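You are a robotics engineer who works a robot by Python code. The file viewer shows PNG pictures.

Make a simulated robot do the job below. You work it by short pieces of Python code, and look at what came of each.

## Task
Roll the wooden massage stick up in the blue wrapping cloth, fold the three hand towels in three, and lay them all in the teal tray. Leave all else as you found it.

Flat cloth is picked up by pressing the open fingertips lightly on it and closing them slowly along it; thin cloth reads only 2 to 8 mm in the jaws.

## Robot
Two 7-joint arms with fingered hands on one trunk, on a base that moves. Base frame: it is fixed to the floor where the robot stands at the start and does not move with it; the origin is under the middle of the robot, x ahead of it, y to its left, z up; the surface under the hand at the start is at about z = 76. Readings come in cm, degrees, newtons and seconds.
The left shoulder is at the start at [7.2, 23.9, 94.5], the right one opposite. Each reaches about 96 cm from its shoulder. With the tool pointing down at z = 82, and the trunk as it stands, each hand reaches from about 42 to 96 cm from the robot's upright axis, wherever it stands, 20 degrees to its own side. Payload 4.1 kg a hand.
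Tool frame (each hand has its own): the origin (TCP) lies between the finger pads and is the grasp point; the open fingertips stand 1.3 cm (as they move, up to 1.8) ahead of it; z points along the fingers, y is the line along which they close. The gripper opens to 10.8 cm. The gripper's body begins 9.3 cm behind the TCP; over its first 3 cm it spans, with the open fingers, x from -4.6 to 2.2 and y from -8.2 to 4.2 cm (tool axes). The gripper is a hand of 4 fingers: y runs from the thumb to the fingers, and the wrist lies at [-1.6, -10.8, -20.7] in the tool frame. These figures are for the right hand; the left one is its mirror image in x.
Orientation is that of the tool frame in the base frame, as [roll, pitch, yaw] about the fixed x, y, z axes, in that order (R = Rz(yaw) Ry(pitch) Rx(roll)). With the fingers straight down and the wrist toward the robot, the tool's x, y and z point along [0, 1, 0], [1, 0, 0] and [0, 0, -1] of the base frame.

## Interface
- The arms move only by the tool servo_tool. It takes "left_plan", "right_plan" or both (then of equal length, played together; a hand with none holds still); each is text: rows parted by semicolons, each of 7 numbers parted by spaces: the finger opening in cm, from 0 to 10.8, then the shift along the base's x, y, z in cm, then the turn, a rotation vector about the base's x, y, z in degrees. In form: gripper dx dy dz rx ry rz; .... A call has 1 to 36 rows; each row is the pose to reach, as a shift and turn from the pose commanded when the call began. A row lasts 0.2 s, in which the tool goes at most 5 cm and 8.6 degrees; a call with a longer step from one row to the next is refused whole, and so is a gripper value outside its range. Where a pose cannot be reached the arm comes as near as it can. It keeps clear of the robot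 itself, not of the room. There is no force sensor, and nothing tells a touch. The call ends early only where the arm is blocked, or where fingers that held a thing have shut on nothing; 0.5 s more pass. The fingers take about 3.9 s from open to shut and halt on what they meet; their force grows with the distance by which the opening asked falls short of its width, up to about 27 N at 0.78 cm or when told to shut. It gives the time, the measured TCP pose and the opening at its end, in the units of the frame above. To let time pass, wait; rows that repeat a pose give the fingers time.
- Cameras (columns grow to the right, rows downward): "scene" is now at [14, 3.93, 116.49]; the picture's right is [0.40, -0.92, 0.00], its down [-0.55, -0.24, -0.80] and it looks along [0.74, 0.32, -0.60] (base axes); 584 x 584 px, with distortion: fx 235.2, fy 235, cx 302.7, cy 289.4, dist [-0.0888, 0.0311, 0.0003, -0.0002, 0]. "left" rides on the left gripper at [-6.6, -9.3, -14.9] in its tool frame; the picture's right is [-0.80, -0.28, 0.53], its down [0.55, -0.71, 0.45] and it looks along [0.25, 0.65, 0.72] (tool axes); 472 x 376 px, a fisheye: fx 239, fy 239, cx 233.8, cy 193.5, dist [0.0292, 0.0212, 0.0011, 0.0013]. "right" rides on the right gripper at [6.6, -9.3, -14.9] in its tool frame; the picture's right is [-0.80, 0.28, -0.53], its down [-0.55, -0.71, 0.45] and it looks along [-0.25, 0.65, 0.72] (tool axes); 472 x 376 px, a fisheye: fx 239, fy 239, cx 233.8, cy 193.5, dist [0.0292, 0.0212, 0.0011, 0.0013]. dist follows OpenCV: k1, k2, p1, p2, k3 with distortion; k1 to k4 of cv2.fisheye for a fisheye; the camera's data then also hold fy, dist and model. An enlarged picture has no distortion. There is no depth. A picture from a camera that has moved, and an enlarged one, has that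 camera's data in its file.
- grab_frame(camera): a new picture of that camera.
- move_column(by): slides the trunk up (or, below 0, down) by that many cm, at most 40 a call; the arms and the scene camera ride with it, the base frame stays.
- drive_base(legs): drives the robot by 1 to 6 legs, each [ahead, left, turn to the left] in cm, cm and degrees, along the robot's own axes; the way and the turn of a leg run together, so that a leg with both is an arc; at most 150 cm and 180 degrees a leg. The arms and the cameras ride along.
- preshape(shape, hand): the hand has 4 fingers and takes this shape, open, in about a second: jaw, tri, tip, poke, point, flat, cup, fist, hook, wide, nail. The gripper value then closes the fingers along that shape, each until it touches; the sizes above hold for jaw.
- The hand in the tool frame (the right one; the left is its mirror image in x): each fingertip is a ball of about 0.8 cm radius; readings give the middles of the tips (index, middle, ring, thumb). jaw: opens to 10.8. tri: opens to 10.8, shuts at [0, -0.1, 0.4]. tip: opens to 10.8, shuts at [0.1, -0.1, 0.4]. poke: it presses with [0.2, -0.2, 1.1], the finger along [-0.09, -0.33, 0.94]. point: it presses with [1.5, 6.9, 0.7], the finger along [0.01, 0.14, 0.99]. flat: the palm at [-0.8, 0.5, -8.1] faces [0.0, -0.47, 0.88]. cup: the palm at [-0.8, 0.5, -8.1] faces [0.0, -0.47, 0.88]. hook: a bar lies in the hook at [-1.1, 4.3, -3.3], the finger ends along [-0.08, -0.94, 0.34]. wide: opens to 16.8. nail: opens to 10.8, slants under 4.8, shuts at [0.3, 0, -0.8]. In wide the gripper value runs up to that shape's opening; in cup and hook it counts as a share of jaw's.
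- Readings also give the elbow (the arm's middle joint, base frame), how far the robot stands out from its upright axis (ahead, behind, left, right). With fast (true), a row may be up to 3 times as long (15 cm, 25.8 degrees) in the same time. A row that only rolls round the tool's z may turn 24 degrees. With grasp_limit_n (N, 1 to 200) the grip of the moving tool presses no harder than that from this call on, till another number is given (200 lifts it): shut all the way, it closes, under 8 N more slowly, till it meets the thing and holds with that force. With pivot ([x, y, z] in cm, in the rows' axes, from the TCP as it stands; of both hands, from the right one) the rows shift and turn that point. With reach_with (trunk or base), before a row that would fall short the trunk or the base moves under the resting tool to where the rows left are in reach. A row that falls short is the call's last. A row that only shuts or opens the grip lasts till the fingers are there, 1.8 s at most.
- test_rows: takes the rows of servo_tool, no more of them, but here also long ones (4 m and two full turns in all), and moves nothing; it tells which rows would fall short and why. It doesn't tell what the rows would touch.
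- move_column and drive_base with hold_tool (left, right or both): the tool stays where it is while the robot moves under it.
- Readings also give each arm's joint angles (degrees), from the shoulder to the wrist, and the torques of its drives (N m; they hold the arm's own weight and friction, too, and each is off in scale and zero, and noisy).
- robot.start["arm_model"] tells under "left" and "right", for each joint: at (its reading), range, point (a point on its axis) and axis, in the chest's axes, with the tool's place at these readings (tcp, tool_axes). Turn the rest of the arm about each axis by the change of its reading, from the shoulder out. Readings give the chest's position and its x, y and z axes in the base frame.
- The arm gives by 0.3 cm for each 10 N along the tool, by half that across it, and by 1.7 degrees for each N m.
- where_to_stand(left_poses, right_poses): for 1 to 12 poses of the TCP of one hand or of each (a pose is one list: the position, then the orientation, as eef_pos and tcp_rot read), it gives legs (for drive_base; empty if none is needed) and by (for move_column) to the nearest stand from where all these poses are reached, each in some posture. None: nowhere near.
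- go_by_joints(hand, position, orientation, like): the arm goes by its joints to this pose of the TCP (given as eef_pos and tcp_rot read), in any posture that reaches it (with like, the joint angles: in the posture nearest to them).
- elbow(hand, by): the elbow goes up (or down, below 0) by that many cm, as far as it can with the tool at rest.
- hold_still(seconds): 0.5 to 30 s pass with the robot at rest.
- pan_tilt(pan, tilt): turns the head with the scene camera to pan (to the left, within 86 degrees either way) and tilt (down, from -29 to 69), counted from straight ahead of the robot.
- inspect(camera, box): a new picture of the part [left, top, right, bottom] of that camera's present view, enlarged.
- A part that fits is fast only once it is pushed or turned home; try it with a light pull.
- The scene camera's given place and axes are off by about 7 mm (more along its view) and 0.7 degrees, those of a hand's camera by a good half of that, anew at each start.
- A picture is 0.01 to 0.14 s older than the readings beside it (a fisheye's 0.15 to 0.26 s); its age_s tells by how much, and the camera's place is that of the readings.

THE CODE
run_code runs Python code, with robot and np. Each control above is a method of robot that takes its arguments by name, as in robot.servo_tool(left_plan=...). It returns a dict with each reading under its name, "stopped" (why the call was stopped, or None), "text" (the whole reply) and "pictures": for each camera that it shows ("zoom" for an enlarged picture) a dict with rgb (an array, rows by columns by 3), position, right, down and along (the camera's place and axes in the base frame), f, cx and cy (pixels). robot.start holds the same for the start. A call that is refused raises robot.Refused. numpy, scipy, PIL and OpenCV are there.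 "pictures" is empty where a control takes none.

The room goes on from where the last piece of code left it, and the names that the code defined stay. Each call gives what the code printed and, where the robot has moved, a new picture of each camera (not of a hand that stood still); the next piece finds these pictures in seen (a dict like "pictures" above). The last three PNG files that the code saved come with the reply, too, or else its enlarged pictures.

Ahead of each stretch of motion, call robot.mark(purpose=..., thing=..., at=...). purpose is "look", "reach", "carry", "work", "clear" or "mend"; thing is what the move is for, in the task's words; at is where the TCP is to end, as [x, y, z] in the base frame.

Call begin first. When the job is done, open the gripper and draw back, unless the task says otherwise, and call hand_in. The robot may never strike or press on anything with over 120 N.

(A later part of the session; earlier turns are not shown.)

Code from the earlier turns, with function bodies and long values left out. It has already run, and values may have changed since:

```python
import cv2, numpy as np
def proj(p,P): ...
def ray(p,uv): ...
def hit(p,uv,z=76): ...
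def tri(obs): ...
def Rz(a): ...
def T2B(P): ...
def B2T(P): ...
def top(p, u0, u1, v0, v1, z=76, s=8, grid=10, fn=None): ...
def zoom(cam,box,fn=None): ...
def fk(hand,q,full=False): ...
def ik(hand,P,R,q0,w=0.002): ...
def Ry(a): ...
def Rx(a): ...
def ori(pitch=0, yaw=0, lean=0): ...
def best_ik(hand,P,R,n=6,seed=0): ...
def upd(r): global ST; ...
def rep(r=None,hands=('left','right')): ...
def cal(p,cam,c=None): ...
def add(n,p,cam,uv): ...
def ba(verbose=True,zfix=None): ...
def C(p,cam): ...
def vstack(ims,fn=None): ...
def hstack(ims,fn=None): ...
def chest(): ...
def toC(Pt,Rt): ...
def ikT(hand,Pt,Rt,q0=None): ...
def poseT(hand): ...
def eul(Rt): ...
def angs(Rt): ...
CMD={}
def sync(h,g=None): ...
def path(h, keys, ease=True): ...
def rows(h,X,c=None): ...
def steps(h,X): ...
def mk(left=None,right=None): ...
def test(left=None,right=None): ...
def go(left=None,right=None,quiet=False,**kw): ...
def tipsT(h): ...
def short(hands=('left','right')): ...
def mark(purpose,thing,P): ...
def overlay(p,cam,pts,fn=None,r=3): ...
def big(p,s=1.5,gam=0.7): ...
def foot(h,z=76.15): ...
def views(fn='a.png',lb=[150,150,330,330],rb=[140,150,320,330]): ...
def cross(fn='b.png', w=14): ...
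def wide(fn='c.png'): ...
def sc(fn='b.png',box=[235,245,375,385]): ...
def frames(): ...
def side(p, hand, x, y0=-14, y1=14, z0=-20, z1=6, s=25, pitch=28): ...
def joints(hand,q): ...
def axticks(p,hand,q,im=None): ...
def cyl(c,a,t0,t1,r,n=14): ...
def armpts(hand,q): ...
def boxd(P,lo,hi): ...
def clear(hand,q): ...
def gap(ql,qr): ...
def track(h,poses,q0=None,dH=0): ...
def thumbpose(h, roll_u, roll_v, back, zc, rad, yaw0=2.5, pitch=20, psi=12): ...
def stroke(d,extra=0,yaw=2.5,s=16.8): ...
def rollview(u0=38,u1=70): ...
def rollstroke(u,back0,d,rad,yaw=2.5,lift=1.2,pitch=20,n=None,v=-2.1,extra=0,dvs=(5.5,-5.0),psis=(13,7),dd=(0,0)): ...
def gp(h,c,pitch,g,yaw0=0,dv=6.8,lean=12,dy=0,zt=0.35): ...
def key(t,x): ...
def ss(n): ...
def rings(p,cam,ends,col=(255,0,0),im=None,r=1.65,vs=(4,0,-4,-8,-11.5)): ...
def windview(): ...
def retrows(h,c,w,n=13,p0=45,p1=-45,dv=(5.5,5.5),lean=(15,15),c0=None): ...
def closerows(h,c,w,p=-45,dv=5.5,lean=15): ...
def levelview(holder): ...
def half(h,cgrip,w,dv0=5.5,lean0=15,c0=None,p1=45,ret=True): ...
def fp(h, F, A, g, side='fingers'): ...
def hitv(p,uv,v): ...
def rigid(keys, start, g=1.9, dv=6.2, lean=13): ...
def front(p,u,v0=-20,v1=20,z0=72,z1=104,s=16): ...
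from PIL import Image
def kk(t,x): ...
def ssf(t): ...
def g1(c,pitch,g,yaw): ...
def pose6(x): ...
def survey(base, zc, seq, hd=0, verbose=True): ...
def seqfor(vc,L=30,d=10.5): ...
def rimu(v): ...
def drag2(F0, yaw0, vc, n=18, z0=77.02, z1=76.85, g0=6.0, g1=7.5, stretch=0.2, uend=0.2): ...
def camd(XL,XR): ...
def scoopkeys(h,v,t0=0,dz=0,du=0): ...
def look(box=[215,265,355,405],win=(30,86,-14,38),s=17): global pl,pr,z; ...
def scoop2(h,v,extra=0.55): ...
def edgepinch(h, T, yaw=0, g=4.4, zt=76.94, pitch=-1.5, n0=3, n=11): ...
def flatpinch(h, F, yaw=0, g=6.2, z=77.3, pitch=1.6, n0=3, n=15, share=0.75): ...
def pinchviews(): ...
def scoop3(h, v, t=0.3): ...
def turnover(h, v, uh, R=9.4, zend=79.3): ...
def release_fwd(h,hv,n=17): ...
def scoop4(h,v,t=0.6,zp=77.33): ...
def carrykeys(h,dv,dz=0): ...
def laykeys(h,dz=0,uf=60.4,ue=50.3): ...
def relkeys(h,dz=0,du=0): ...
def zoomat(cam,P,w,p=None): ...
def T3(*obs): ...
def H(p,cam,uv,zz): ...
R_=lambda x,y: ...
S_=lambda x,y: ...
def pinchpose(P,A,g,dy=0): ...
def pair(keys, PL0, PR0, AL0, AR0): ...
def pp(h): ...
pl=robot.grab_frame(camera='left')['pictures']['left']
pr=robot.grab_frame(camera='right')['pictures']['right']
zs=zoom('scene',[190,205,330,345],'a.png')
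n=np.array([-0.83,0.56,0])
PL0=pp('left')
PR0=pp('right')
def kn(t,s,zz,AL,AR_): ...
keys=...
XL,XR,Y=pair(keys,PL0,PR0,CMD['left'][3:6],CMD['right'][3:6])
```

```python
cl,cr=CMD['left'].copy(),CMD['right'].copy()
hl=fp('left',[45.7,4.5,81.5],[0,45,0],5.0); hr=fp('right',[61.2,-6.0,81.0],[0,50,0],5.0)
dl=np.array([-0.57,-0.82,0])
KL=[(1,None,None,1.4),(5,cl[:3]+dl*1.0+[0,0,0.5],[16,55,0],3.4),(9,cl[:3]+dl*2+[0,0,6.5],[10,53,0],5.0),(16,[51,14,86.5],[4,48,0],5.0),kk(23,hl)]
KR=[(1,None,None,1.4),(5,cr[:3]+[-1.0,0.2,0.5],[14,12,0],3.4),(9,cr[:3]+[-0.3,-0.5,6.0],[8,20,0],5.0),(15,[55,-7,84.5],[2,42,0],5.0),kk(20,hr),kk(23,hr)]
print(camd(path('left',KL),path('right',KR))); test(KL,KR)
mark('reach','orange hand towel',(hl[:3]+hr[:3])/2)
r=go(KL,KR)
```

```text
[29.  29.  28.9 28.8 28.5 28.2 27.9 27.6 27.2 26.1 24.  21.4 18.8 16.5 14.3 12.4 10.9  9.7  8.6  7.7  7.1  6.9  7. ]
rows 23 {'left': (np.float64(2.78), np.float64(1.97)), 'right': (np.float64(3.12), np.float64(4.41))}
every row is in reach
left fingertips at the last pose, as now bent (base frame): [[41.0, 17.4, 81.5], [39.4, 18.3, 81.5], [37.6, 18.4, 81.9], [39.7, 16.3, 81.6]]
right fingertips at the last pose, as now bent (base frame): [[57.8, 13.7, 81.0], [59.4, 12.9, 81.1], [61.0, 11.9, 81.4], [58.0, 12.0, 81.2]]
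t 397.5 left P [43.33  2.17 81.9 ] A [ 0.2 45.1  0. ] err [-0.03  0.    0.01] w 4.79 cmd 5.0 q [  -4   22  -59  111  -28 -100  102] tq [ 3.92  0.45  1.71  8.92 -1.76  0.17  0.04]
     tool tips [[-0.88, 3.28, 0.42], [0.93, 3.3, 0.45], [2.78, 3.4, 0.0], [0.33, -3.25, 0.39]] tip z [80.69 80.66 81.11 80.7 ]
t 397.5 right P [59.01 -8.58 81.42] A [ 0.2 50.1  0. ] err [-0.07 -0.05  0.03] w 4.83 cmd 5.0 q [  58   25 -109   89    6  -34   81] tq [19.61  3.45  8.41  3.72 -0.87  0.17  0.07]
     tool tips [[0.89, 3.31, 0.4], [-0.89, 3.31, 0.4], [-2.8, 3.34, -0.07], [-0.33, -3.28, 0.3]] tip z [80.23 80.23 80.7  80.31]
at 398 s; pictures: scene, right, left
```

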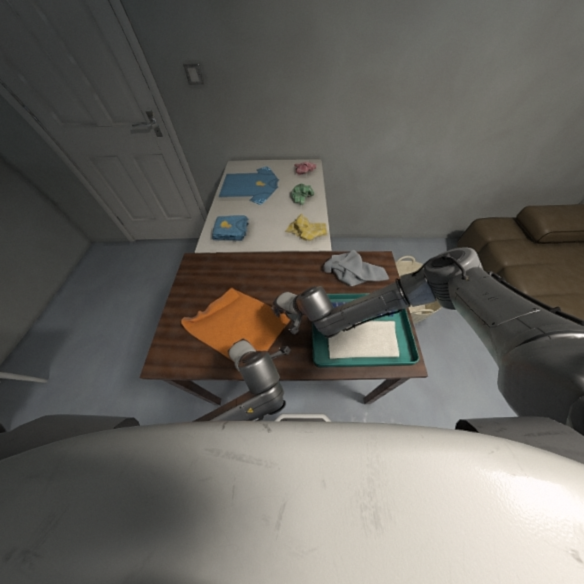

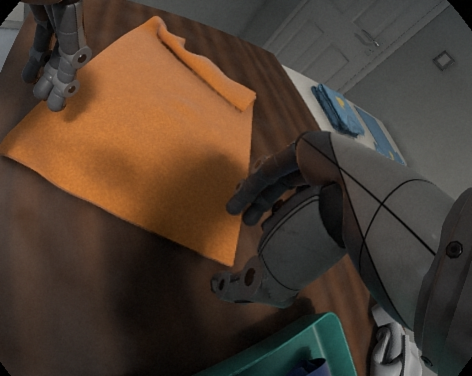

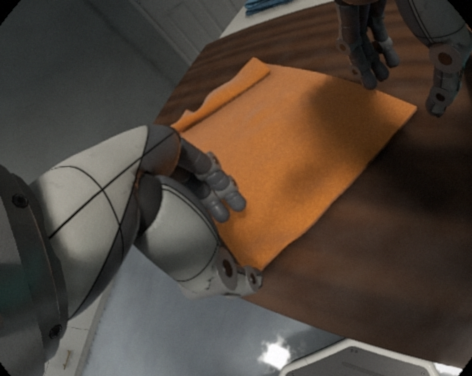

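```python
look(box=[165,250,335,400],win=(36,92,-20,36),s=16)
hstack([top(C(pl,'left'),36,70,-16,16,z=76.4,s=20,grid=2),top(C(pr,'right'),36,70,-16,16,z=76.4,s=20,grid=2)],'a.png')
```

```text
at 398 s; pictures: b.png, c.png, a.png
```

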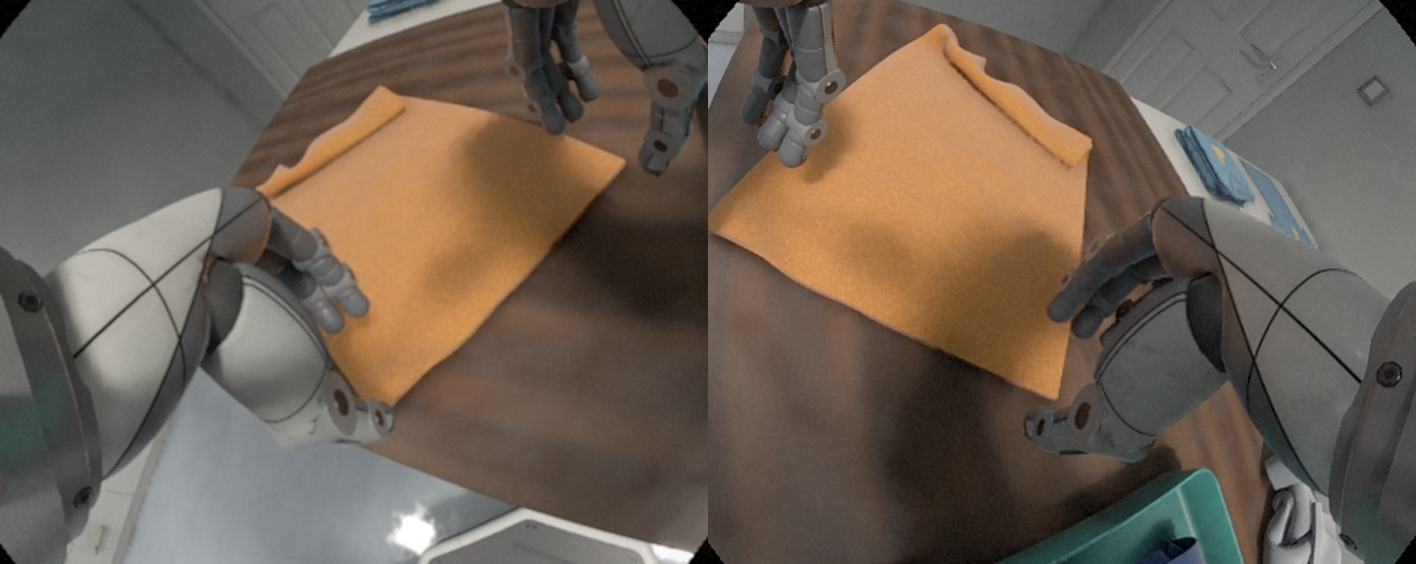

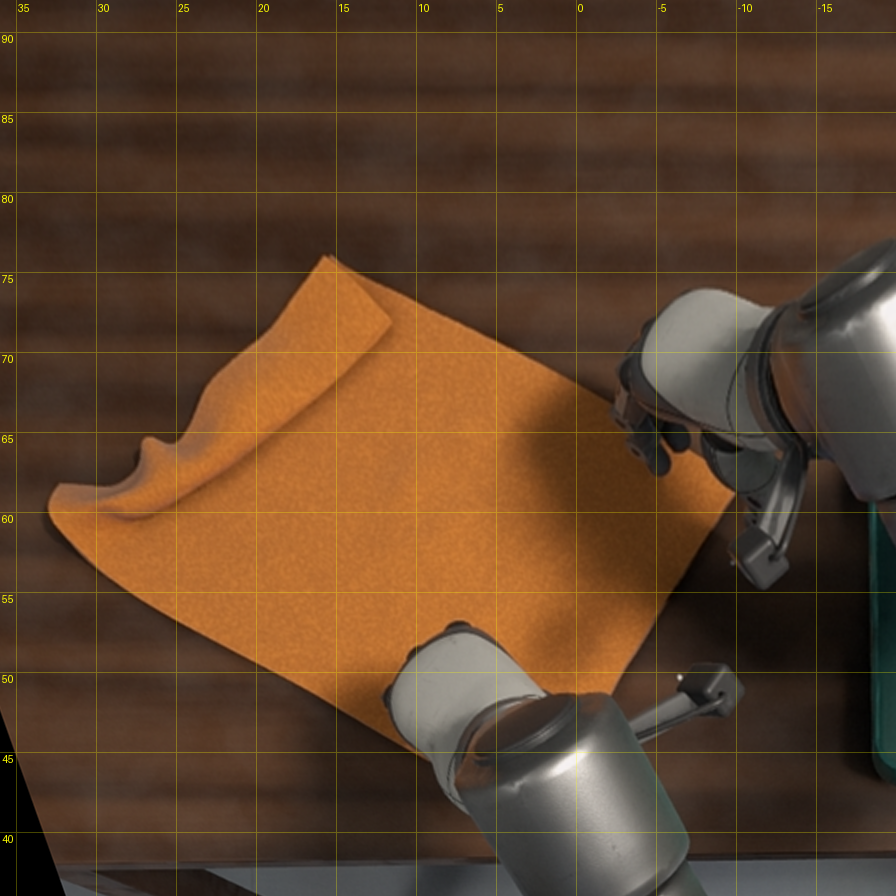

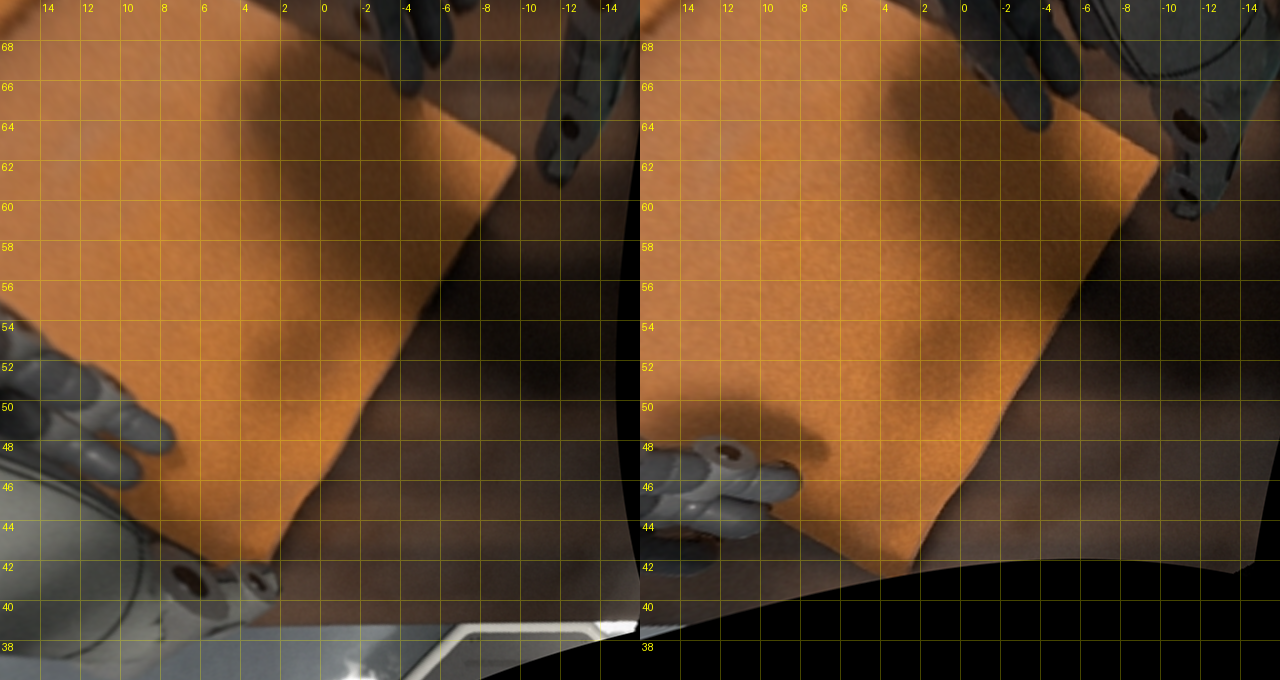

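```python
import time
print(CMD)
look([220,250,360,400],(34,100,-30,42),12)
robot_s=robot.grab_frame(camera='scene')['pictures']['scene']
Image.fromarray(robot_s['rgb']).resize((1168,1168),Image.BICUBIC).save('a.png')
```

```text
{'left': array([43.37,  2.17, 81.89,  0.  , 45.  ,  0.  ,  5.  ]), 'right': array([59.08, -8.53, 81.39,  0.  , 50.  ,  0.  ,  5.  ])}
at 398 s; pictures: b.png, c.png, a.png
```

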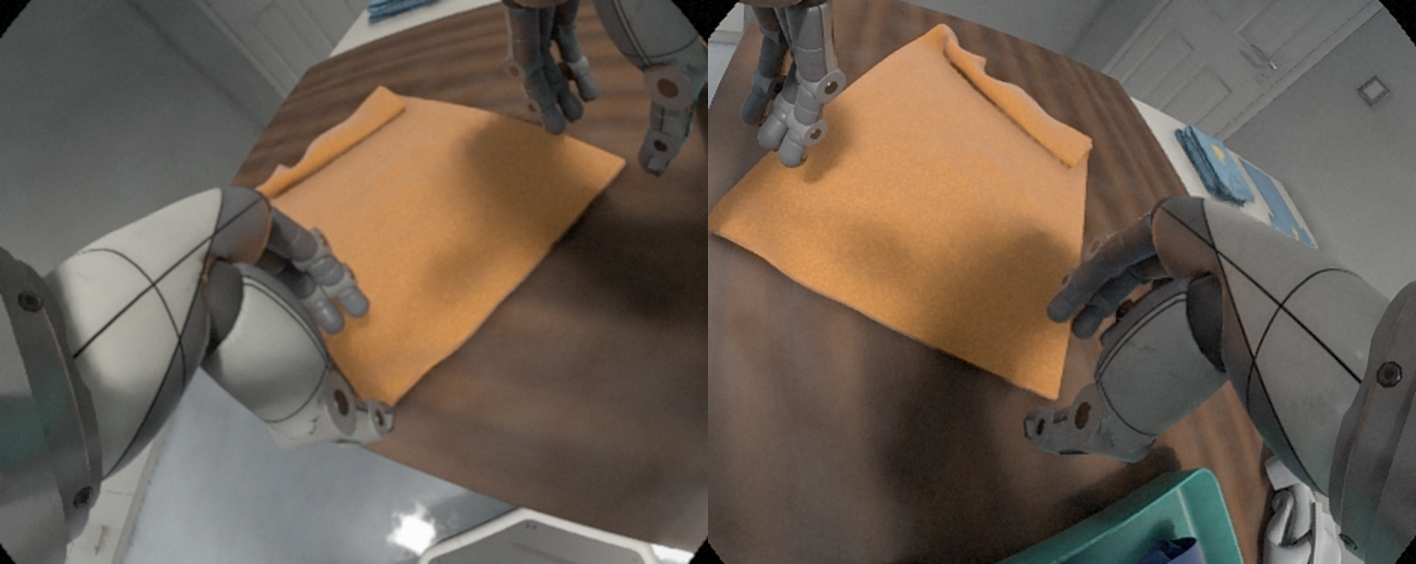

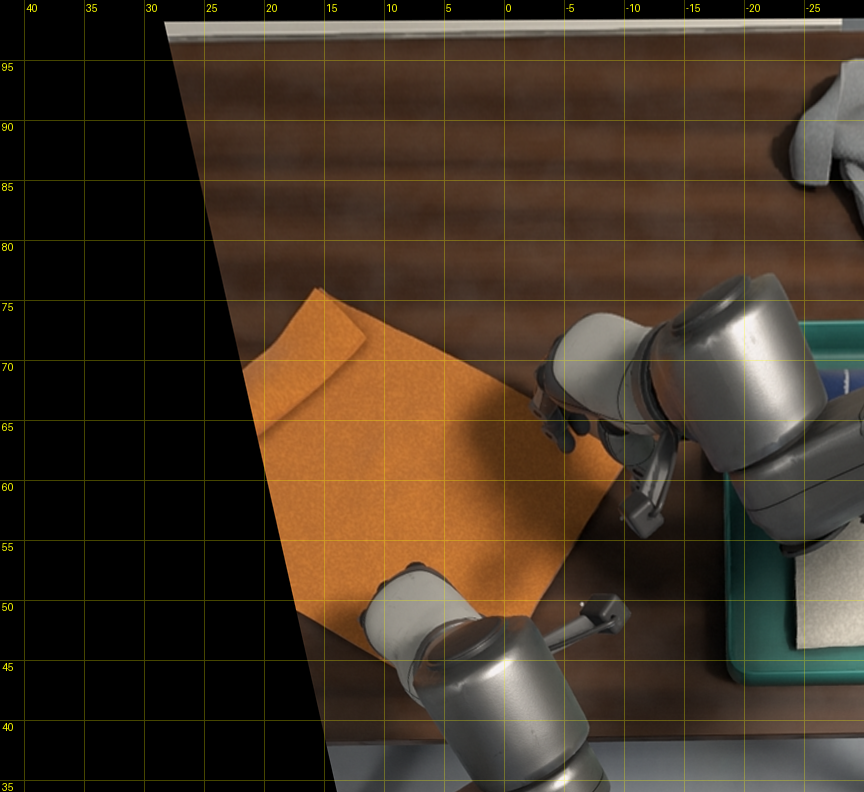

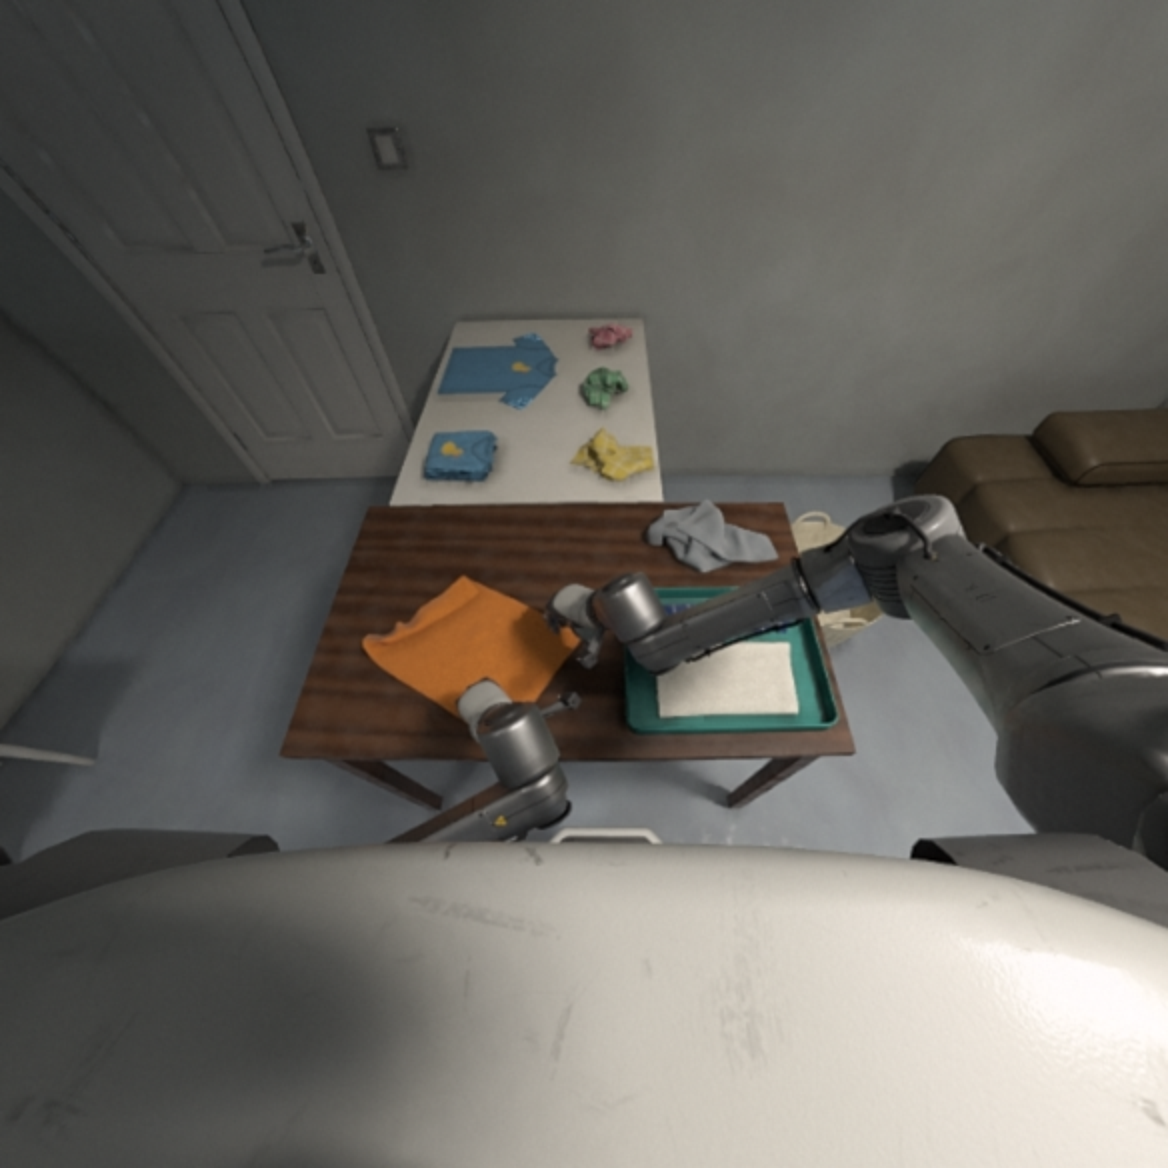

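```python
print(T3((pl,'left',(386/1.5,405/1.5)),(pr,'right',(4/1.5,232/1.5))))
print(T3((pl,'left',(625/1.5,160/1.5)),(pr,'right',(349/1.5,398/1.5))))
print(H(pl,'left',(386/1.5,405/1.5),76.3),H(pr,'right',(349/1.5,398/1.5),76.3))
print(H(pr,'right',((943-708)/1.5,25/1.5),76.8),H(pr,'right',((1090-708)/1.5,140/1.5),76.8),H(pr,'right',((1075-708)/1.5,166/1.5),76.8),H(pr,'right',((946-708)/1.5,54/1.5),76.8))
F0={'left':(45.1,4.2),'right':(61.1,-5.9)}; yaw0={'left':45,'right':50}
D=drag2(F0,yaw0,-1.5,n=22,z0=77.0,z1=76.72)
X={}
for h in D:
    x=fp(h,[*F0[h],77.0],[0,yaw0[h],0],6.0)
    X[h]=np.vstack([path(h,[kk(3,x+[0,0,0.5,0,0,0,0]),kk(5,x)]),D[h]])
print(camd(X['left'],X['right']))
test(X['left'],X['right'])
for h in X: print(X[h][[4,8,12,16,20,24,26]].round(1))
```

```text
(array([41.7,  2.6, 76.7]), [0.23, 0.23])
(array([62.3, -9.9, 76.1]), [0.04, 0.04])
[41.8  3.  76.3] [62.2 -9.9 76.3]
[60.3 36.4 76.8] [77.2 18.  76.8] [72.5 12.3 76.8] [59.9 28.2 76.8]
[ 7.1  7.3  7.4  7.4  7.4  7.4  7.3  7.3  7.2  7.1  8.   9.3 10.7 12.3 14.1 15.6 15.4 15.3 13.1 11.   9.   7.4  6.3  5.9  5.9  5.9  5.9]
rows 27 {'left': (np.float64(1.78), np.float64(7.72)), 'right': (np.float64(1.81), np.float64(7.37))}
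every row is in reach
left fingertips at the last pose, as now bent (base frame): [[33.0, 19.8, 76.0], [32.3, 21.5, 76.0], [31.5, 23.2, 76.3], [27.6, 19.1, 72.0]]
right fingertips at the last pose, as now bent (base frame): [[39.2, 3.7, 76.0], [39.8, 2.0, 76.0], [40.3, 0.1, 76.3], [34.7, 0.8, 72.0]]
[[42.4  1.5 77.4  0.  45.   0.   6. ]
 [41.   2.4 77.4  0.  40.2  0.   6.2]
 [39.5  4.8 75.9 19.5 27.9  0.   6.5]
 [39.1  7.3 74.4 38.  11.6  0.   6.8]
 [38.   8.2 74.3 38.   0.4  0.   7.2]
 [35.7  8.1 74.2 38.   0.   0.   7.4]
 [35.   8.1 74.2 38.   0.   0.   7.5]]
[[ 58.7  -8.8  77.4   0.   50.    0.    6. ]
 [ 56.1  -9.5  77.4   0.   44.7   0.    6.2]
 [ 50.7 -10.8  77.4   0.   31.    0.    6.5]
 [ 43.6 -11.3  77.4   0.   12.9   0.    6.8]
 [ 37.9 -11.   75.8  19.5   0.5   0.    7.2]
 [ 35.9 -11.   74.2  38.    0.    0.    7.4]
 [ 35.2 -11.1  74.2  38.    0.    0.    7.5]]
at 398 s; pictures: scene
```

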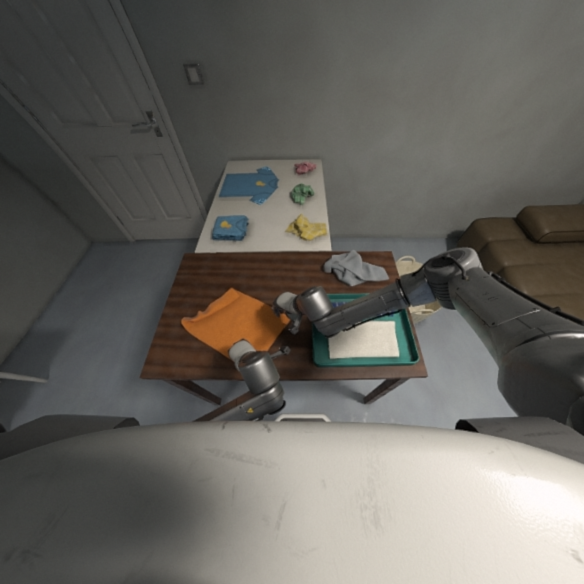

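```python
F0={'left':(45.4,4.1),'right':(61.7,-6.05)}
D=drag2(F0,yaw0,-1.5,n=22,z0=77.0,z1=76.72)
X={}
for h in D:
    x=fp(h,[*F0[h],77.0],[0,yaw0[h],0],6.0)
    X[h]=np.vstack([path(h,[kk(3,x+[0,0,0.5,0,0,0,0]),kk(5,x)]),D[h]])
print(camd(X['left'],X['right']))
for h in X:
    tr=track(h,[(x[:3],x[3:6]) for x in X[h]])
    print(h,min(t[2]['table'] for t in tr),min(t[2]['tray'] for t in tr),max(np.max(t[1]) for t in tr))
mark('reach','orange hand towel',X['right'][4,:3])
go(X['left'][:5],X['right'][:5])
mark('work','orange hand towel',X['right'][-1,:3])
go(X['left'][5:],X['right'][5:])
```

```text
[ 7.2  7.5  7.7  7.7  7.7  7.7  7.6  7.6  7.5  7.4  8.3  9.5 11.  12.5 14.2 15.7 15.5 15.4 13.2 11.1  9.2  7.6  6.5  6.2  6.2  6.2  6.2]
left 16.1 18.2 0.00017145501580864234
right 12.1 8.1 0.0001639849520147404
t 398.9 left P [42.66  1.38 77.54] A [ 0.4 45.1  0. ] err [-0.06 -0.04  0.15] w 6.02 cmd 6.0 q [ -4  21 -61 103 -29 -94 107] tq [ 3.06 -0.29  1.47  6.82 -1.14  0.08  0.01]
     tool tips [[-0.93, 3.76, 0.42], [0.88, 3.77, 0.5], [2.83, 3.8, 0.0], [0.37, -3.77, 0.35]] tip z [76.35 76.27 76.77 76.36]
t 398.9 right P [59.16 -8.98 77.55] A [ 0.2 50.1  0.1] err [-0.1  -0.02  0.16] w 5.93 cmd 6.0 q [  54   23 -108   82    4  -30   80] tq [16.97  2.89  7.49  2.75 -0.58  0.1   0.1 ]
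     tool tips [[0.87, 3.77, 0.38], [-0.89, 3.8, 0.45], [-2.83, 3.81, 0.04], [-0.36, -3.77, 0.28]] tip z [76.38 76.31 76.72 76.46]
t 403.8 left P [35.01  8.15 74.52] A [38.6 -0.2  0.2] err [ 0.04 -0.05  0.29] w 7.35 cmd 7.5 q [ -3  42 -86  80 -84 -77 140] tq [-2.56  7.96 -0.55  3.88  0.15  0.49 -0.03]
     tool tips [[-0.78, 4.49, 0.34], [1.05, 4.59, 0.43], [2.86, 4.48, -0.01], [0.54, -4.56, 0.3]] tip z [76.25 76.25 76.53 70.64]
t 403.8 right P [ 35.16 -11.15  74.48] A [38.4  0.1  0. ] err [-0.08  0.05  0.25] w 7.58 cmd 7.5 q [  11    8 -112   67  -58  -97  129] tq [ 2.04 -3.48  1.04  6.09 -0.23  0.09  0.1 ]
     tool tips [[0.88, 4.64, 0.41], [-1.01, 4.6, 0.42], [-2.83, 4.49, 0.04], [-0.52, -4.53, 0.34]] tip z [76.24 76.21 76.44 70.6 ]
at 404 s; pictures: scene, right, left
```

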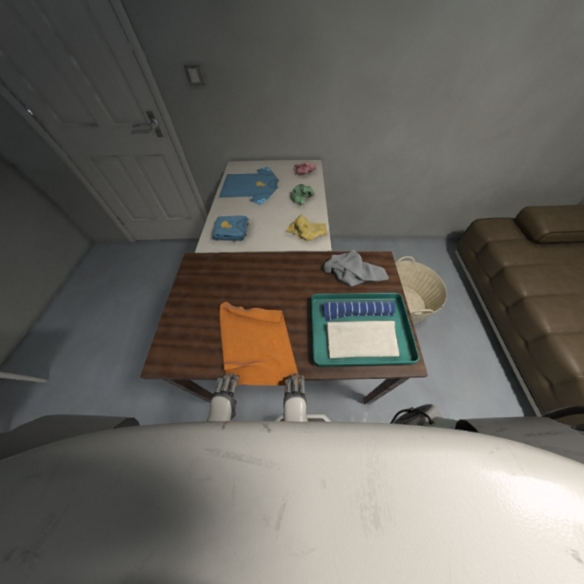

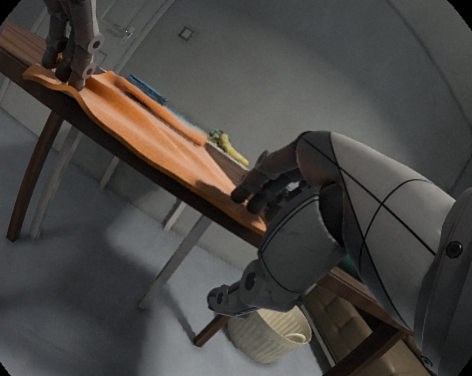

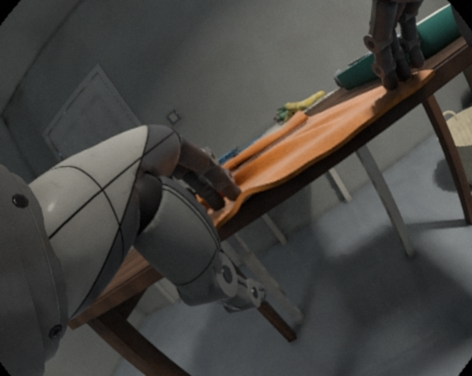

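```python
look([200,270,340,410],(28,84,-22,38),14)
```

```text
at 404 s; pictures: b.png, c.png
```

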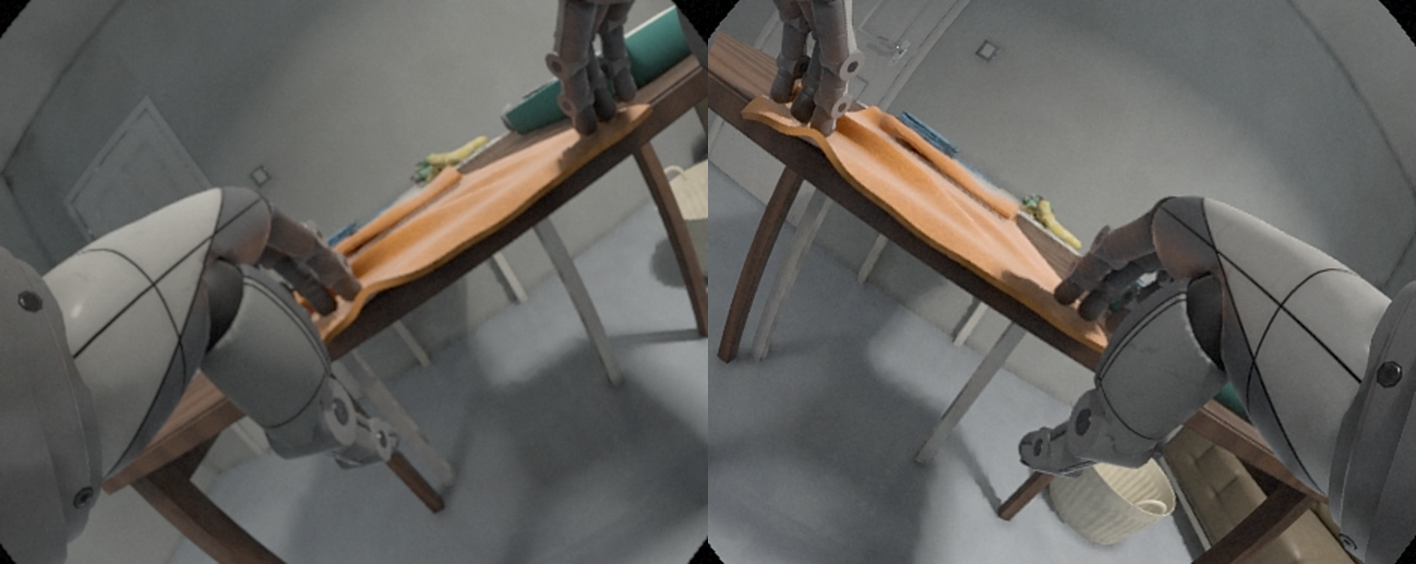

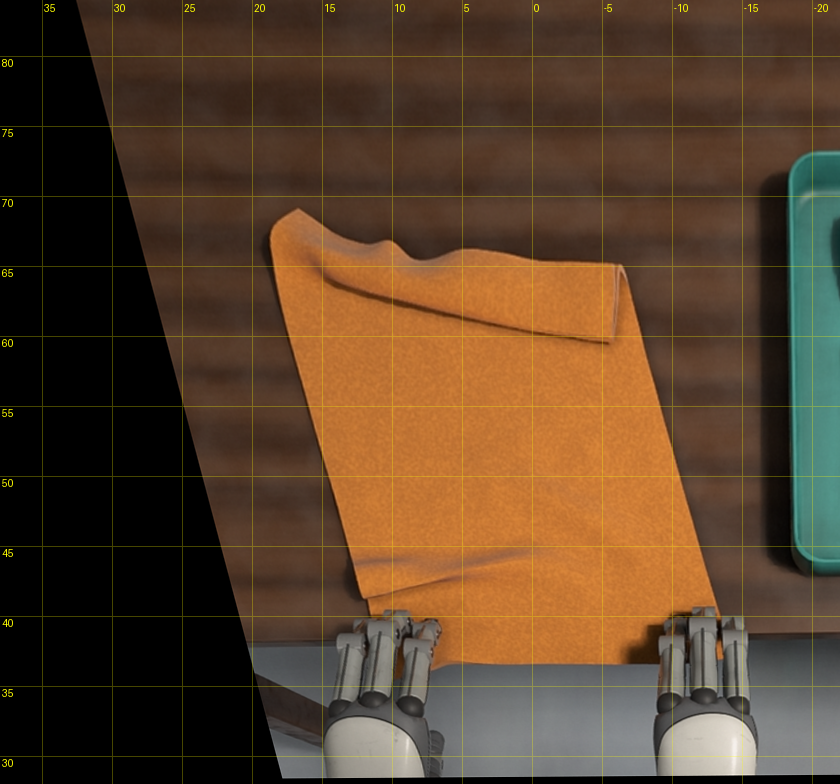

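```python
z1=zoom('right',[10,40,120,140],'a.png'); z2=zoom('left',[355,40,455,130],'b.png'); z3=zoom('scene',[205,350,315,410],'c.png')
```

```text
at 404 s; pictures: a.png, b.png, c.png
```

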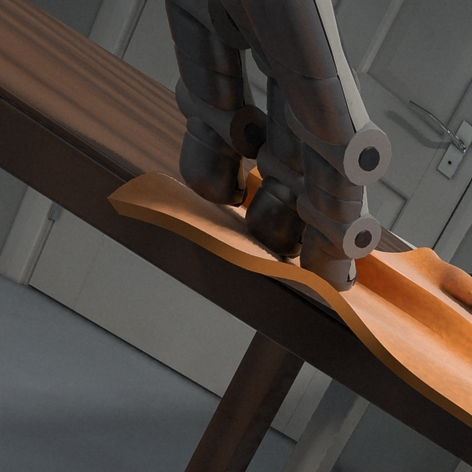

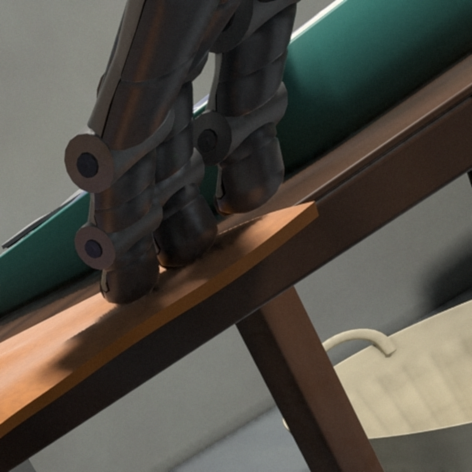

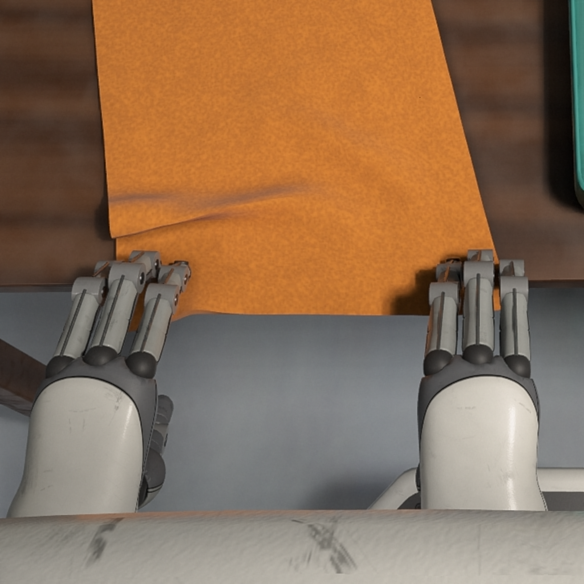

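```python
KL=scoop2('left',8.15,extra=0.7); KR=scoop2('right',-11.15,extra=0.7)
for K in (KL,KR): K[0][1][2]-=0.06
test(KL,KR)
mark('reach','orange hand towel',KR[-1][1])
go(KL,KR,grasp_limit_n=10)
```

```text
rows 18 {'left': (np.float64(0.94), np.float64(5.3)), 'right': (np.float64(0.94), np.float64(5.3))}
every row is in reach
left fingertips at the last pose, as now bent (base frame): [[34.8, 20.7, 80.3], [34.3, 22.4, 80.4], [33.3, 23.9, 80.5], [30.4, 20.4, 72.4]]
right fingertips at the last pose, as now bent (base frame): [[41.2, 4.4, 80.4], [41.9, 2.6, 80.4], [42.2, 0.7, 80.5], [37.6, 1.5, 72.5]]
t 408.7 left P [37.23  8.12 76.66] A [62.1 -0.   0.2] err [-0.2  -0.03  0.12] w 0.0 cmd 0.0 q [ -2  33 -85  61 -98 -95 152] tq [-0.26  6.16  0.83  3.27  0.19  0.07  0.  ]
     tool tips [[-0.93, 0.32, 0.4], [0.99, 0.74, 0.6], [2.81, 0.11, 0.07], [-0.05, -1.24, 0.57]] tip z [75.95 76.24 75.93 74.5 ]
t 408.7 right P [ 37.55 -11.15  76.66] A [62.   0.1  0.1] err [-0.15 -0.    0.12] w 0.37 cmd 0.0 q [   7    2 -106   43  -78 -104  140] tq [ 1.78 -5.33  1.62  4.42 -0.55 -0.24  0.02]
     tool tips [[0.93, 0.9, 0.31], [-0.94, 0.81, 0.37], [-2.73, 0.31, 0.05], [0.15, -0.73, 0.17]] tip z [76.51 76.4  76.11 75.14]
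at 409 s; pictures: scene, right, left
```

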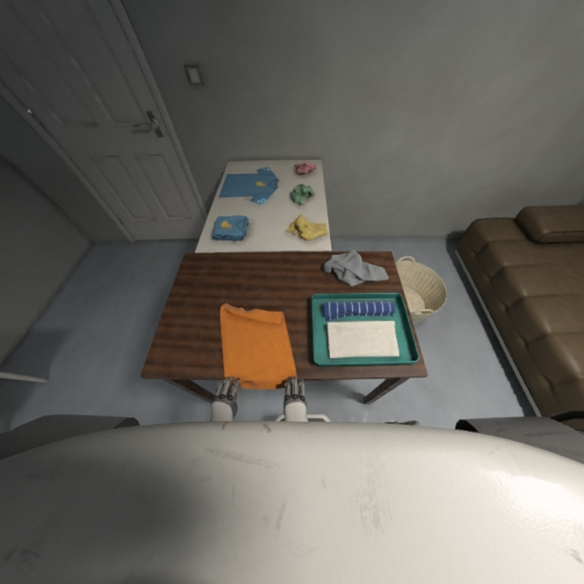

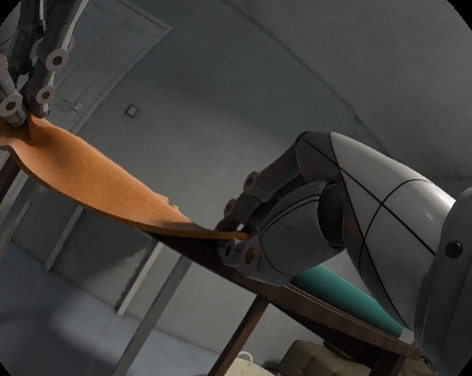

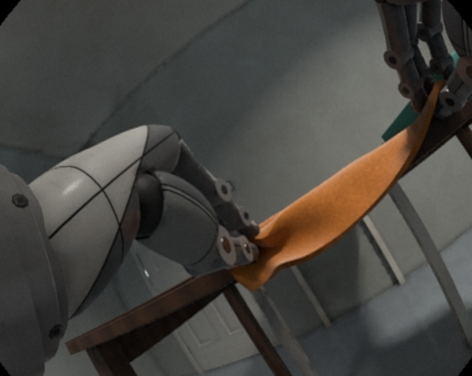

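```python
look([200,270,340,410],(28,84,-22,38),14); pinchviews(); print(pp('left'),pp('right'))
```

```text
[37.74  8.15 76.37] [ 38.01 -11.15  76.37]
at 409 s; pictures: b.png, c.png, a.png
```

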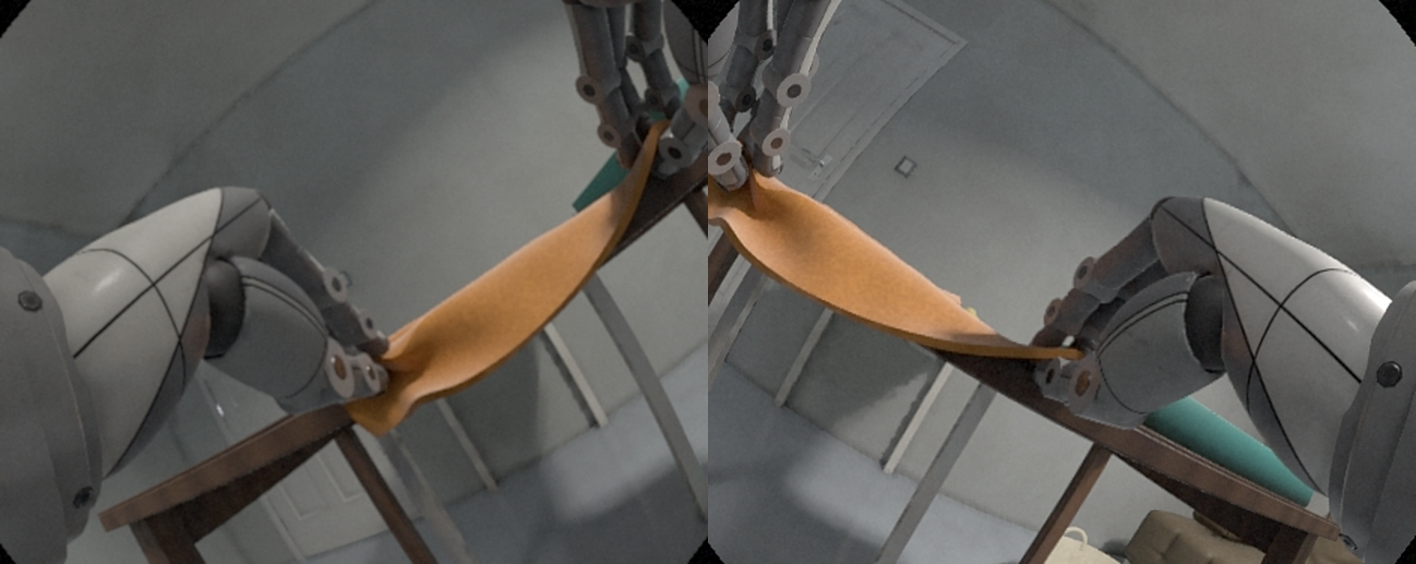

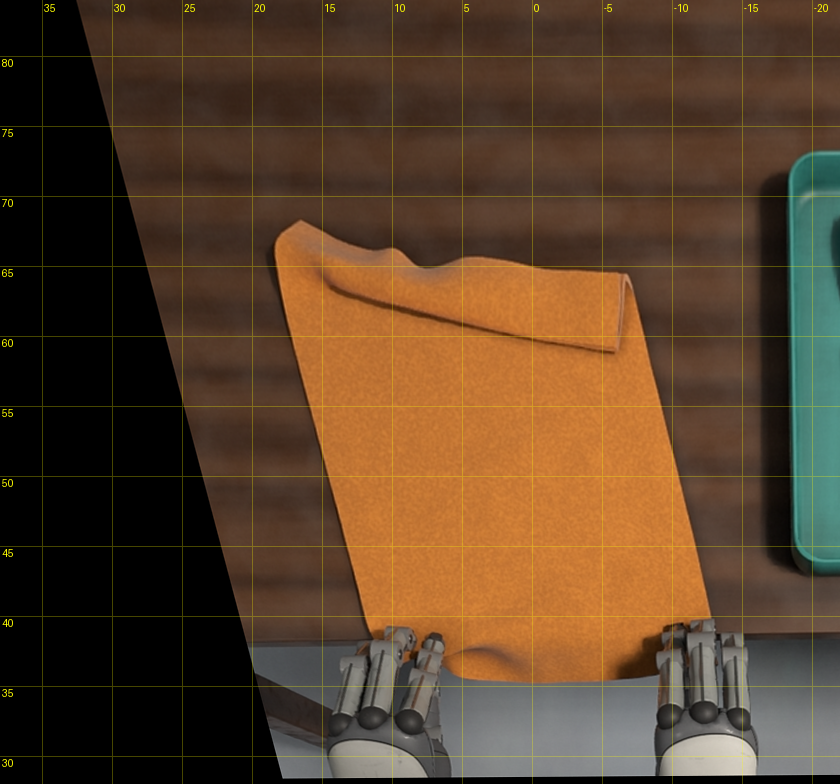

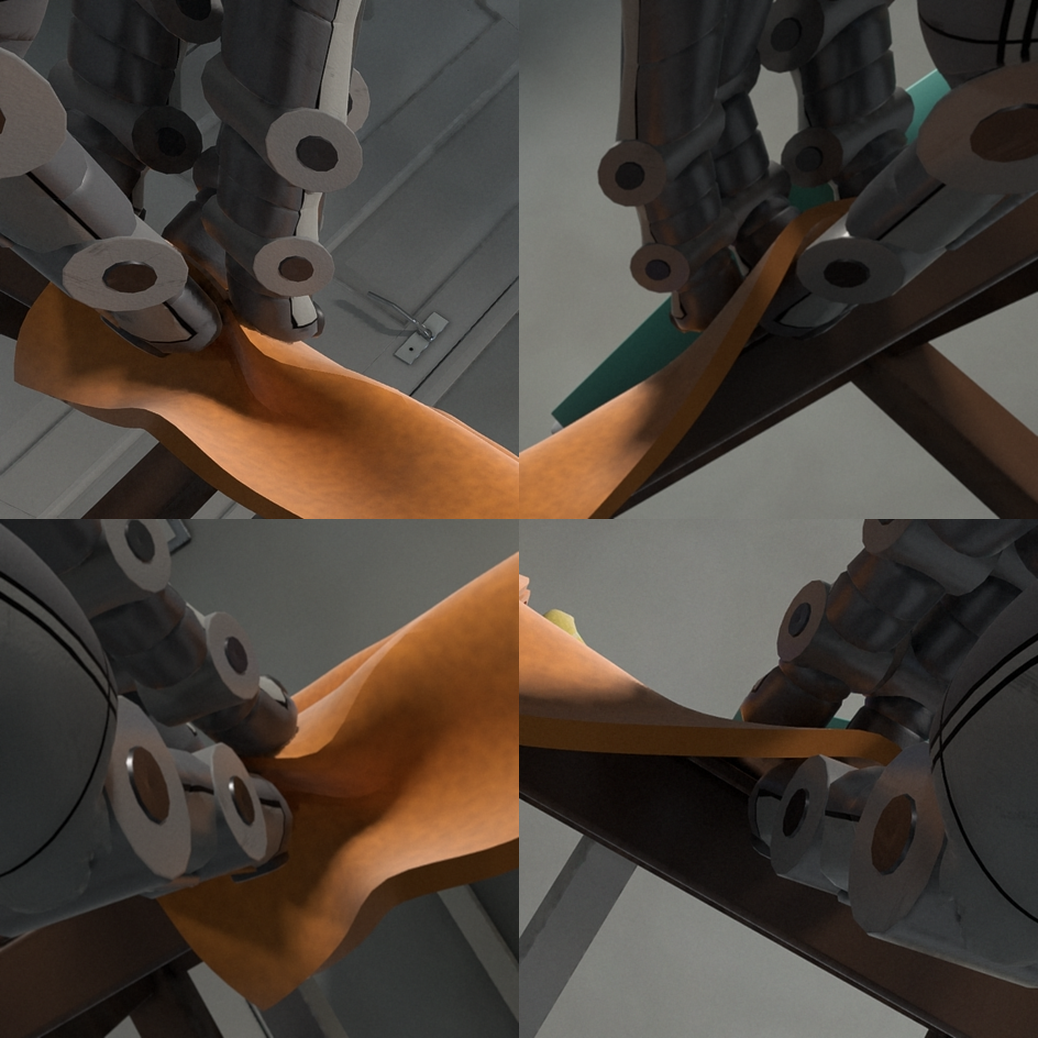

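```python
K={}
for h in ('left','right'):
    c=CMD[h]; v=c[1]
    K[h]=[(3,[c[0]+0.1,v,81.0],[58,0,0],0),(9,[43,v+1.5,93],[36,0,0],0)]
test(K['left'],K['right'])
mark('work','orange hand towel',K['right'][-1][1])
go(K['left'],K['right'],grasp_limit_n=12)
```

```text
rows 9 {'left': (np.float64(2.73), np.float64(4.56)), 'right': (np.float64(2.7), np.float64(4.56))}
every row is in reach
left fingertips at the last pose, as now bent (base frame): [[37.8, 23.1, 92.9], [37.5, 25.2, 92.9], [36.1, 26.6, 93.0], [36.3, 23.7, 91.9]]
right fingertips at the last pose, as now bent (base frame): [[44.2, 7.1, 93.2], [44.8, 5.4, 93.2], [44.8, 3.4, 93.2], [43.2, 5.8, 92.5]]
t 411.3 left P [42.91  9.66 93.02] A [36.2 -0.1  0. ] err [-0.09  0.01  0.02] w 0.0 cmd 0.0 q [  3  60 -83 120 -69 -75 116] tq [ 2.97  9.74  2.59  7.5  -1.47 -0.24  0.07]
     tool tips [[-0.84, 0.28, 0.48], [0.88, 0.43, 0.47], [2.81, 0.11, 0.07], [-0.05, -1.24, 0.57]] tip z [92.   92.09 92.23 91.03]
t 411.3 right P [42.92 -9.64 93.04] A [35.9  0.1 -0. ] err [-0.08  0.01  0.04] w 0.16 cmd 0.0 q [  8  14 -88 103 -65 -90  91] tq [ 5.88 -4.35  1.99  9.1  -1.62  0.04  0.2 ]
     tool tips [[0.8, 0.7, 0.42], [-0.94, 0.84, 0.41], [-2.73, 0.18, -0.02], [0.09, -0.82, 0.16]] tip z [92.31 92.4  92.36 91.63]
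at 412 s; pictures: scene, right, left
```

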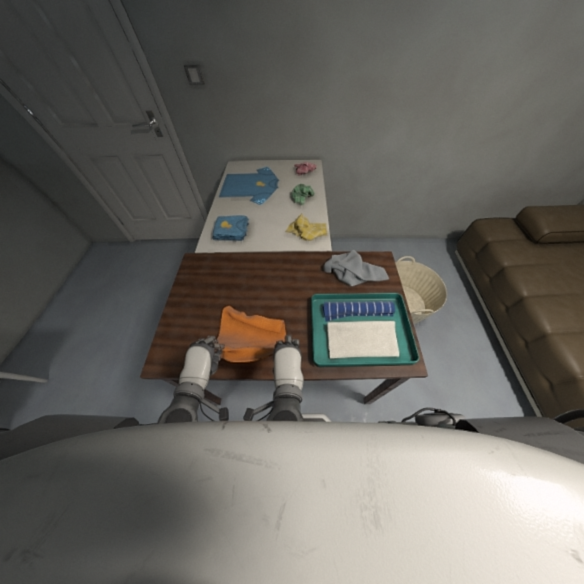

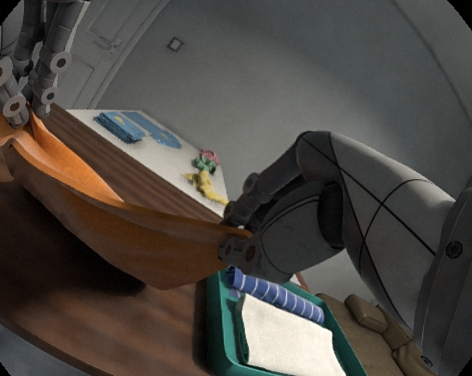

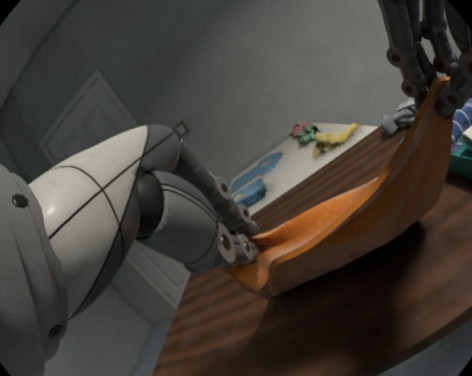

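```python
look([200,270,340,410],(28,84,-22,38),14); pinchviews(); print(pp('left'),pp('right'))
```

```text
[43.21  9.65 92.72] [43.21 -9.65 92.72]
at 412 s; pictures: b.png, c.png, a.png
```

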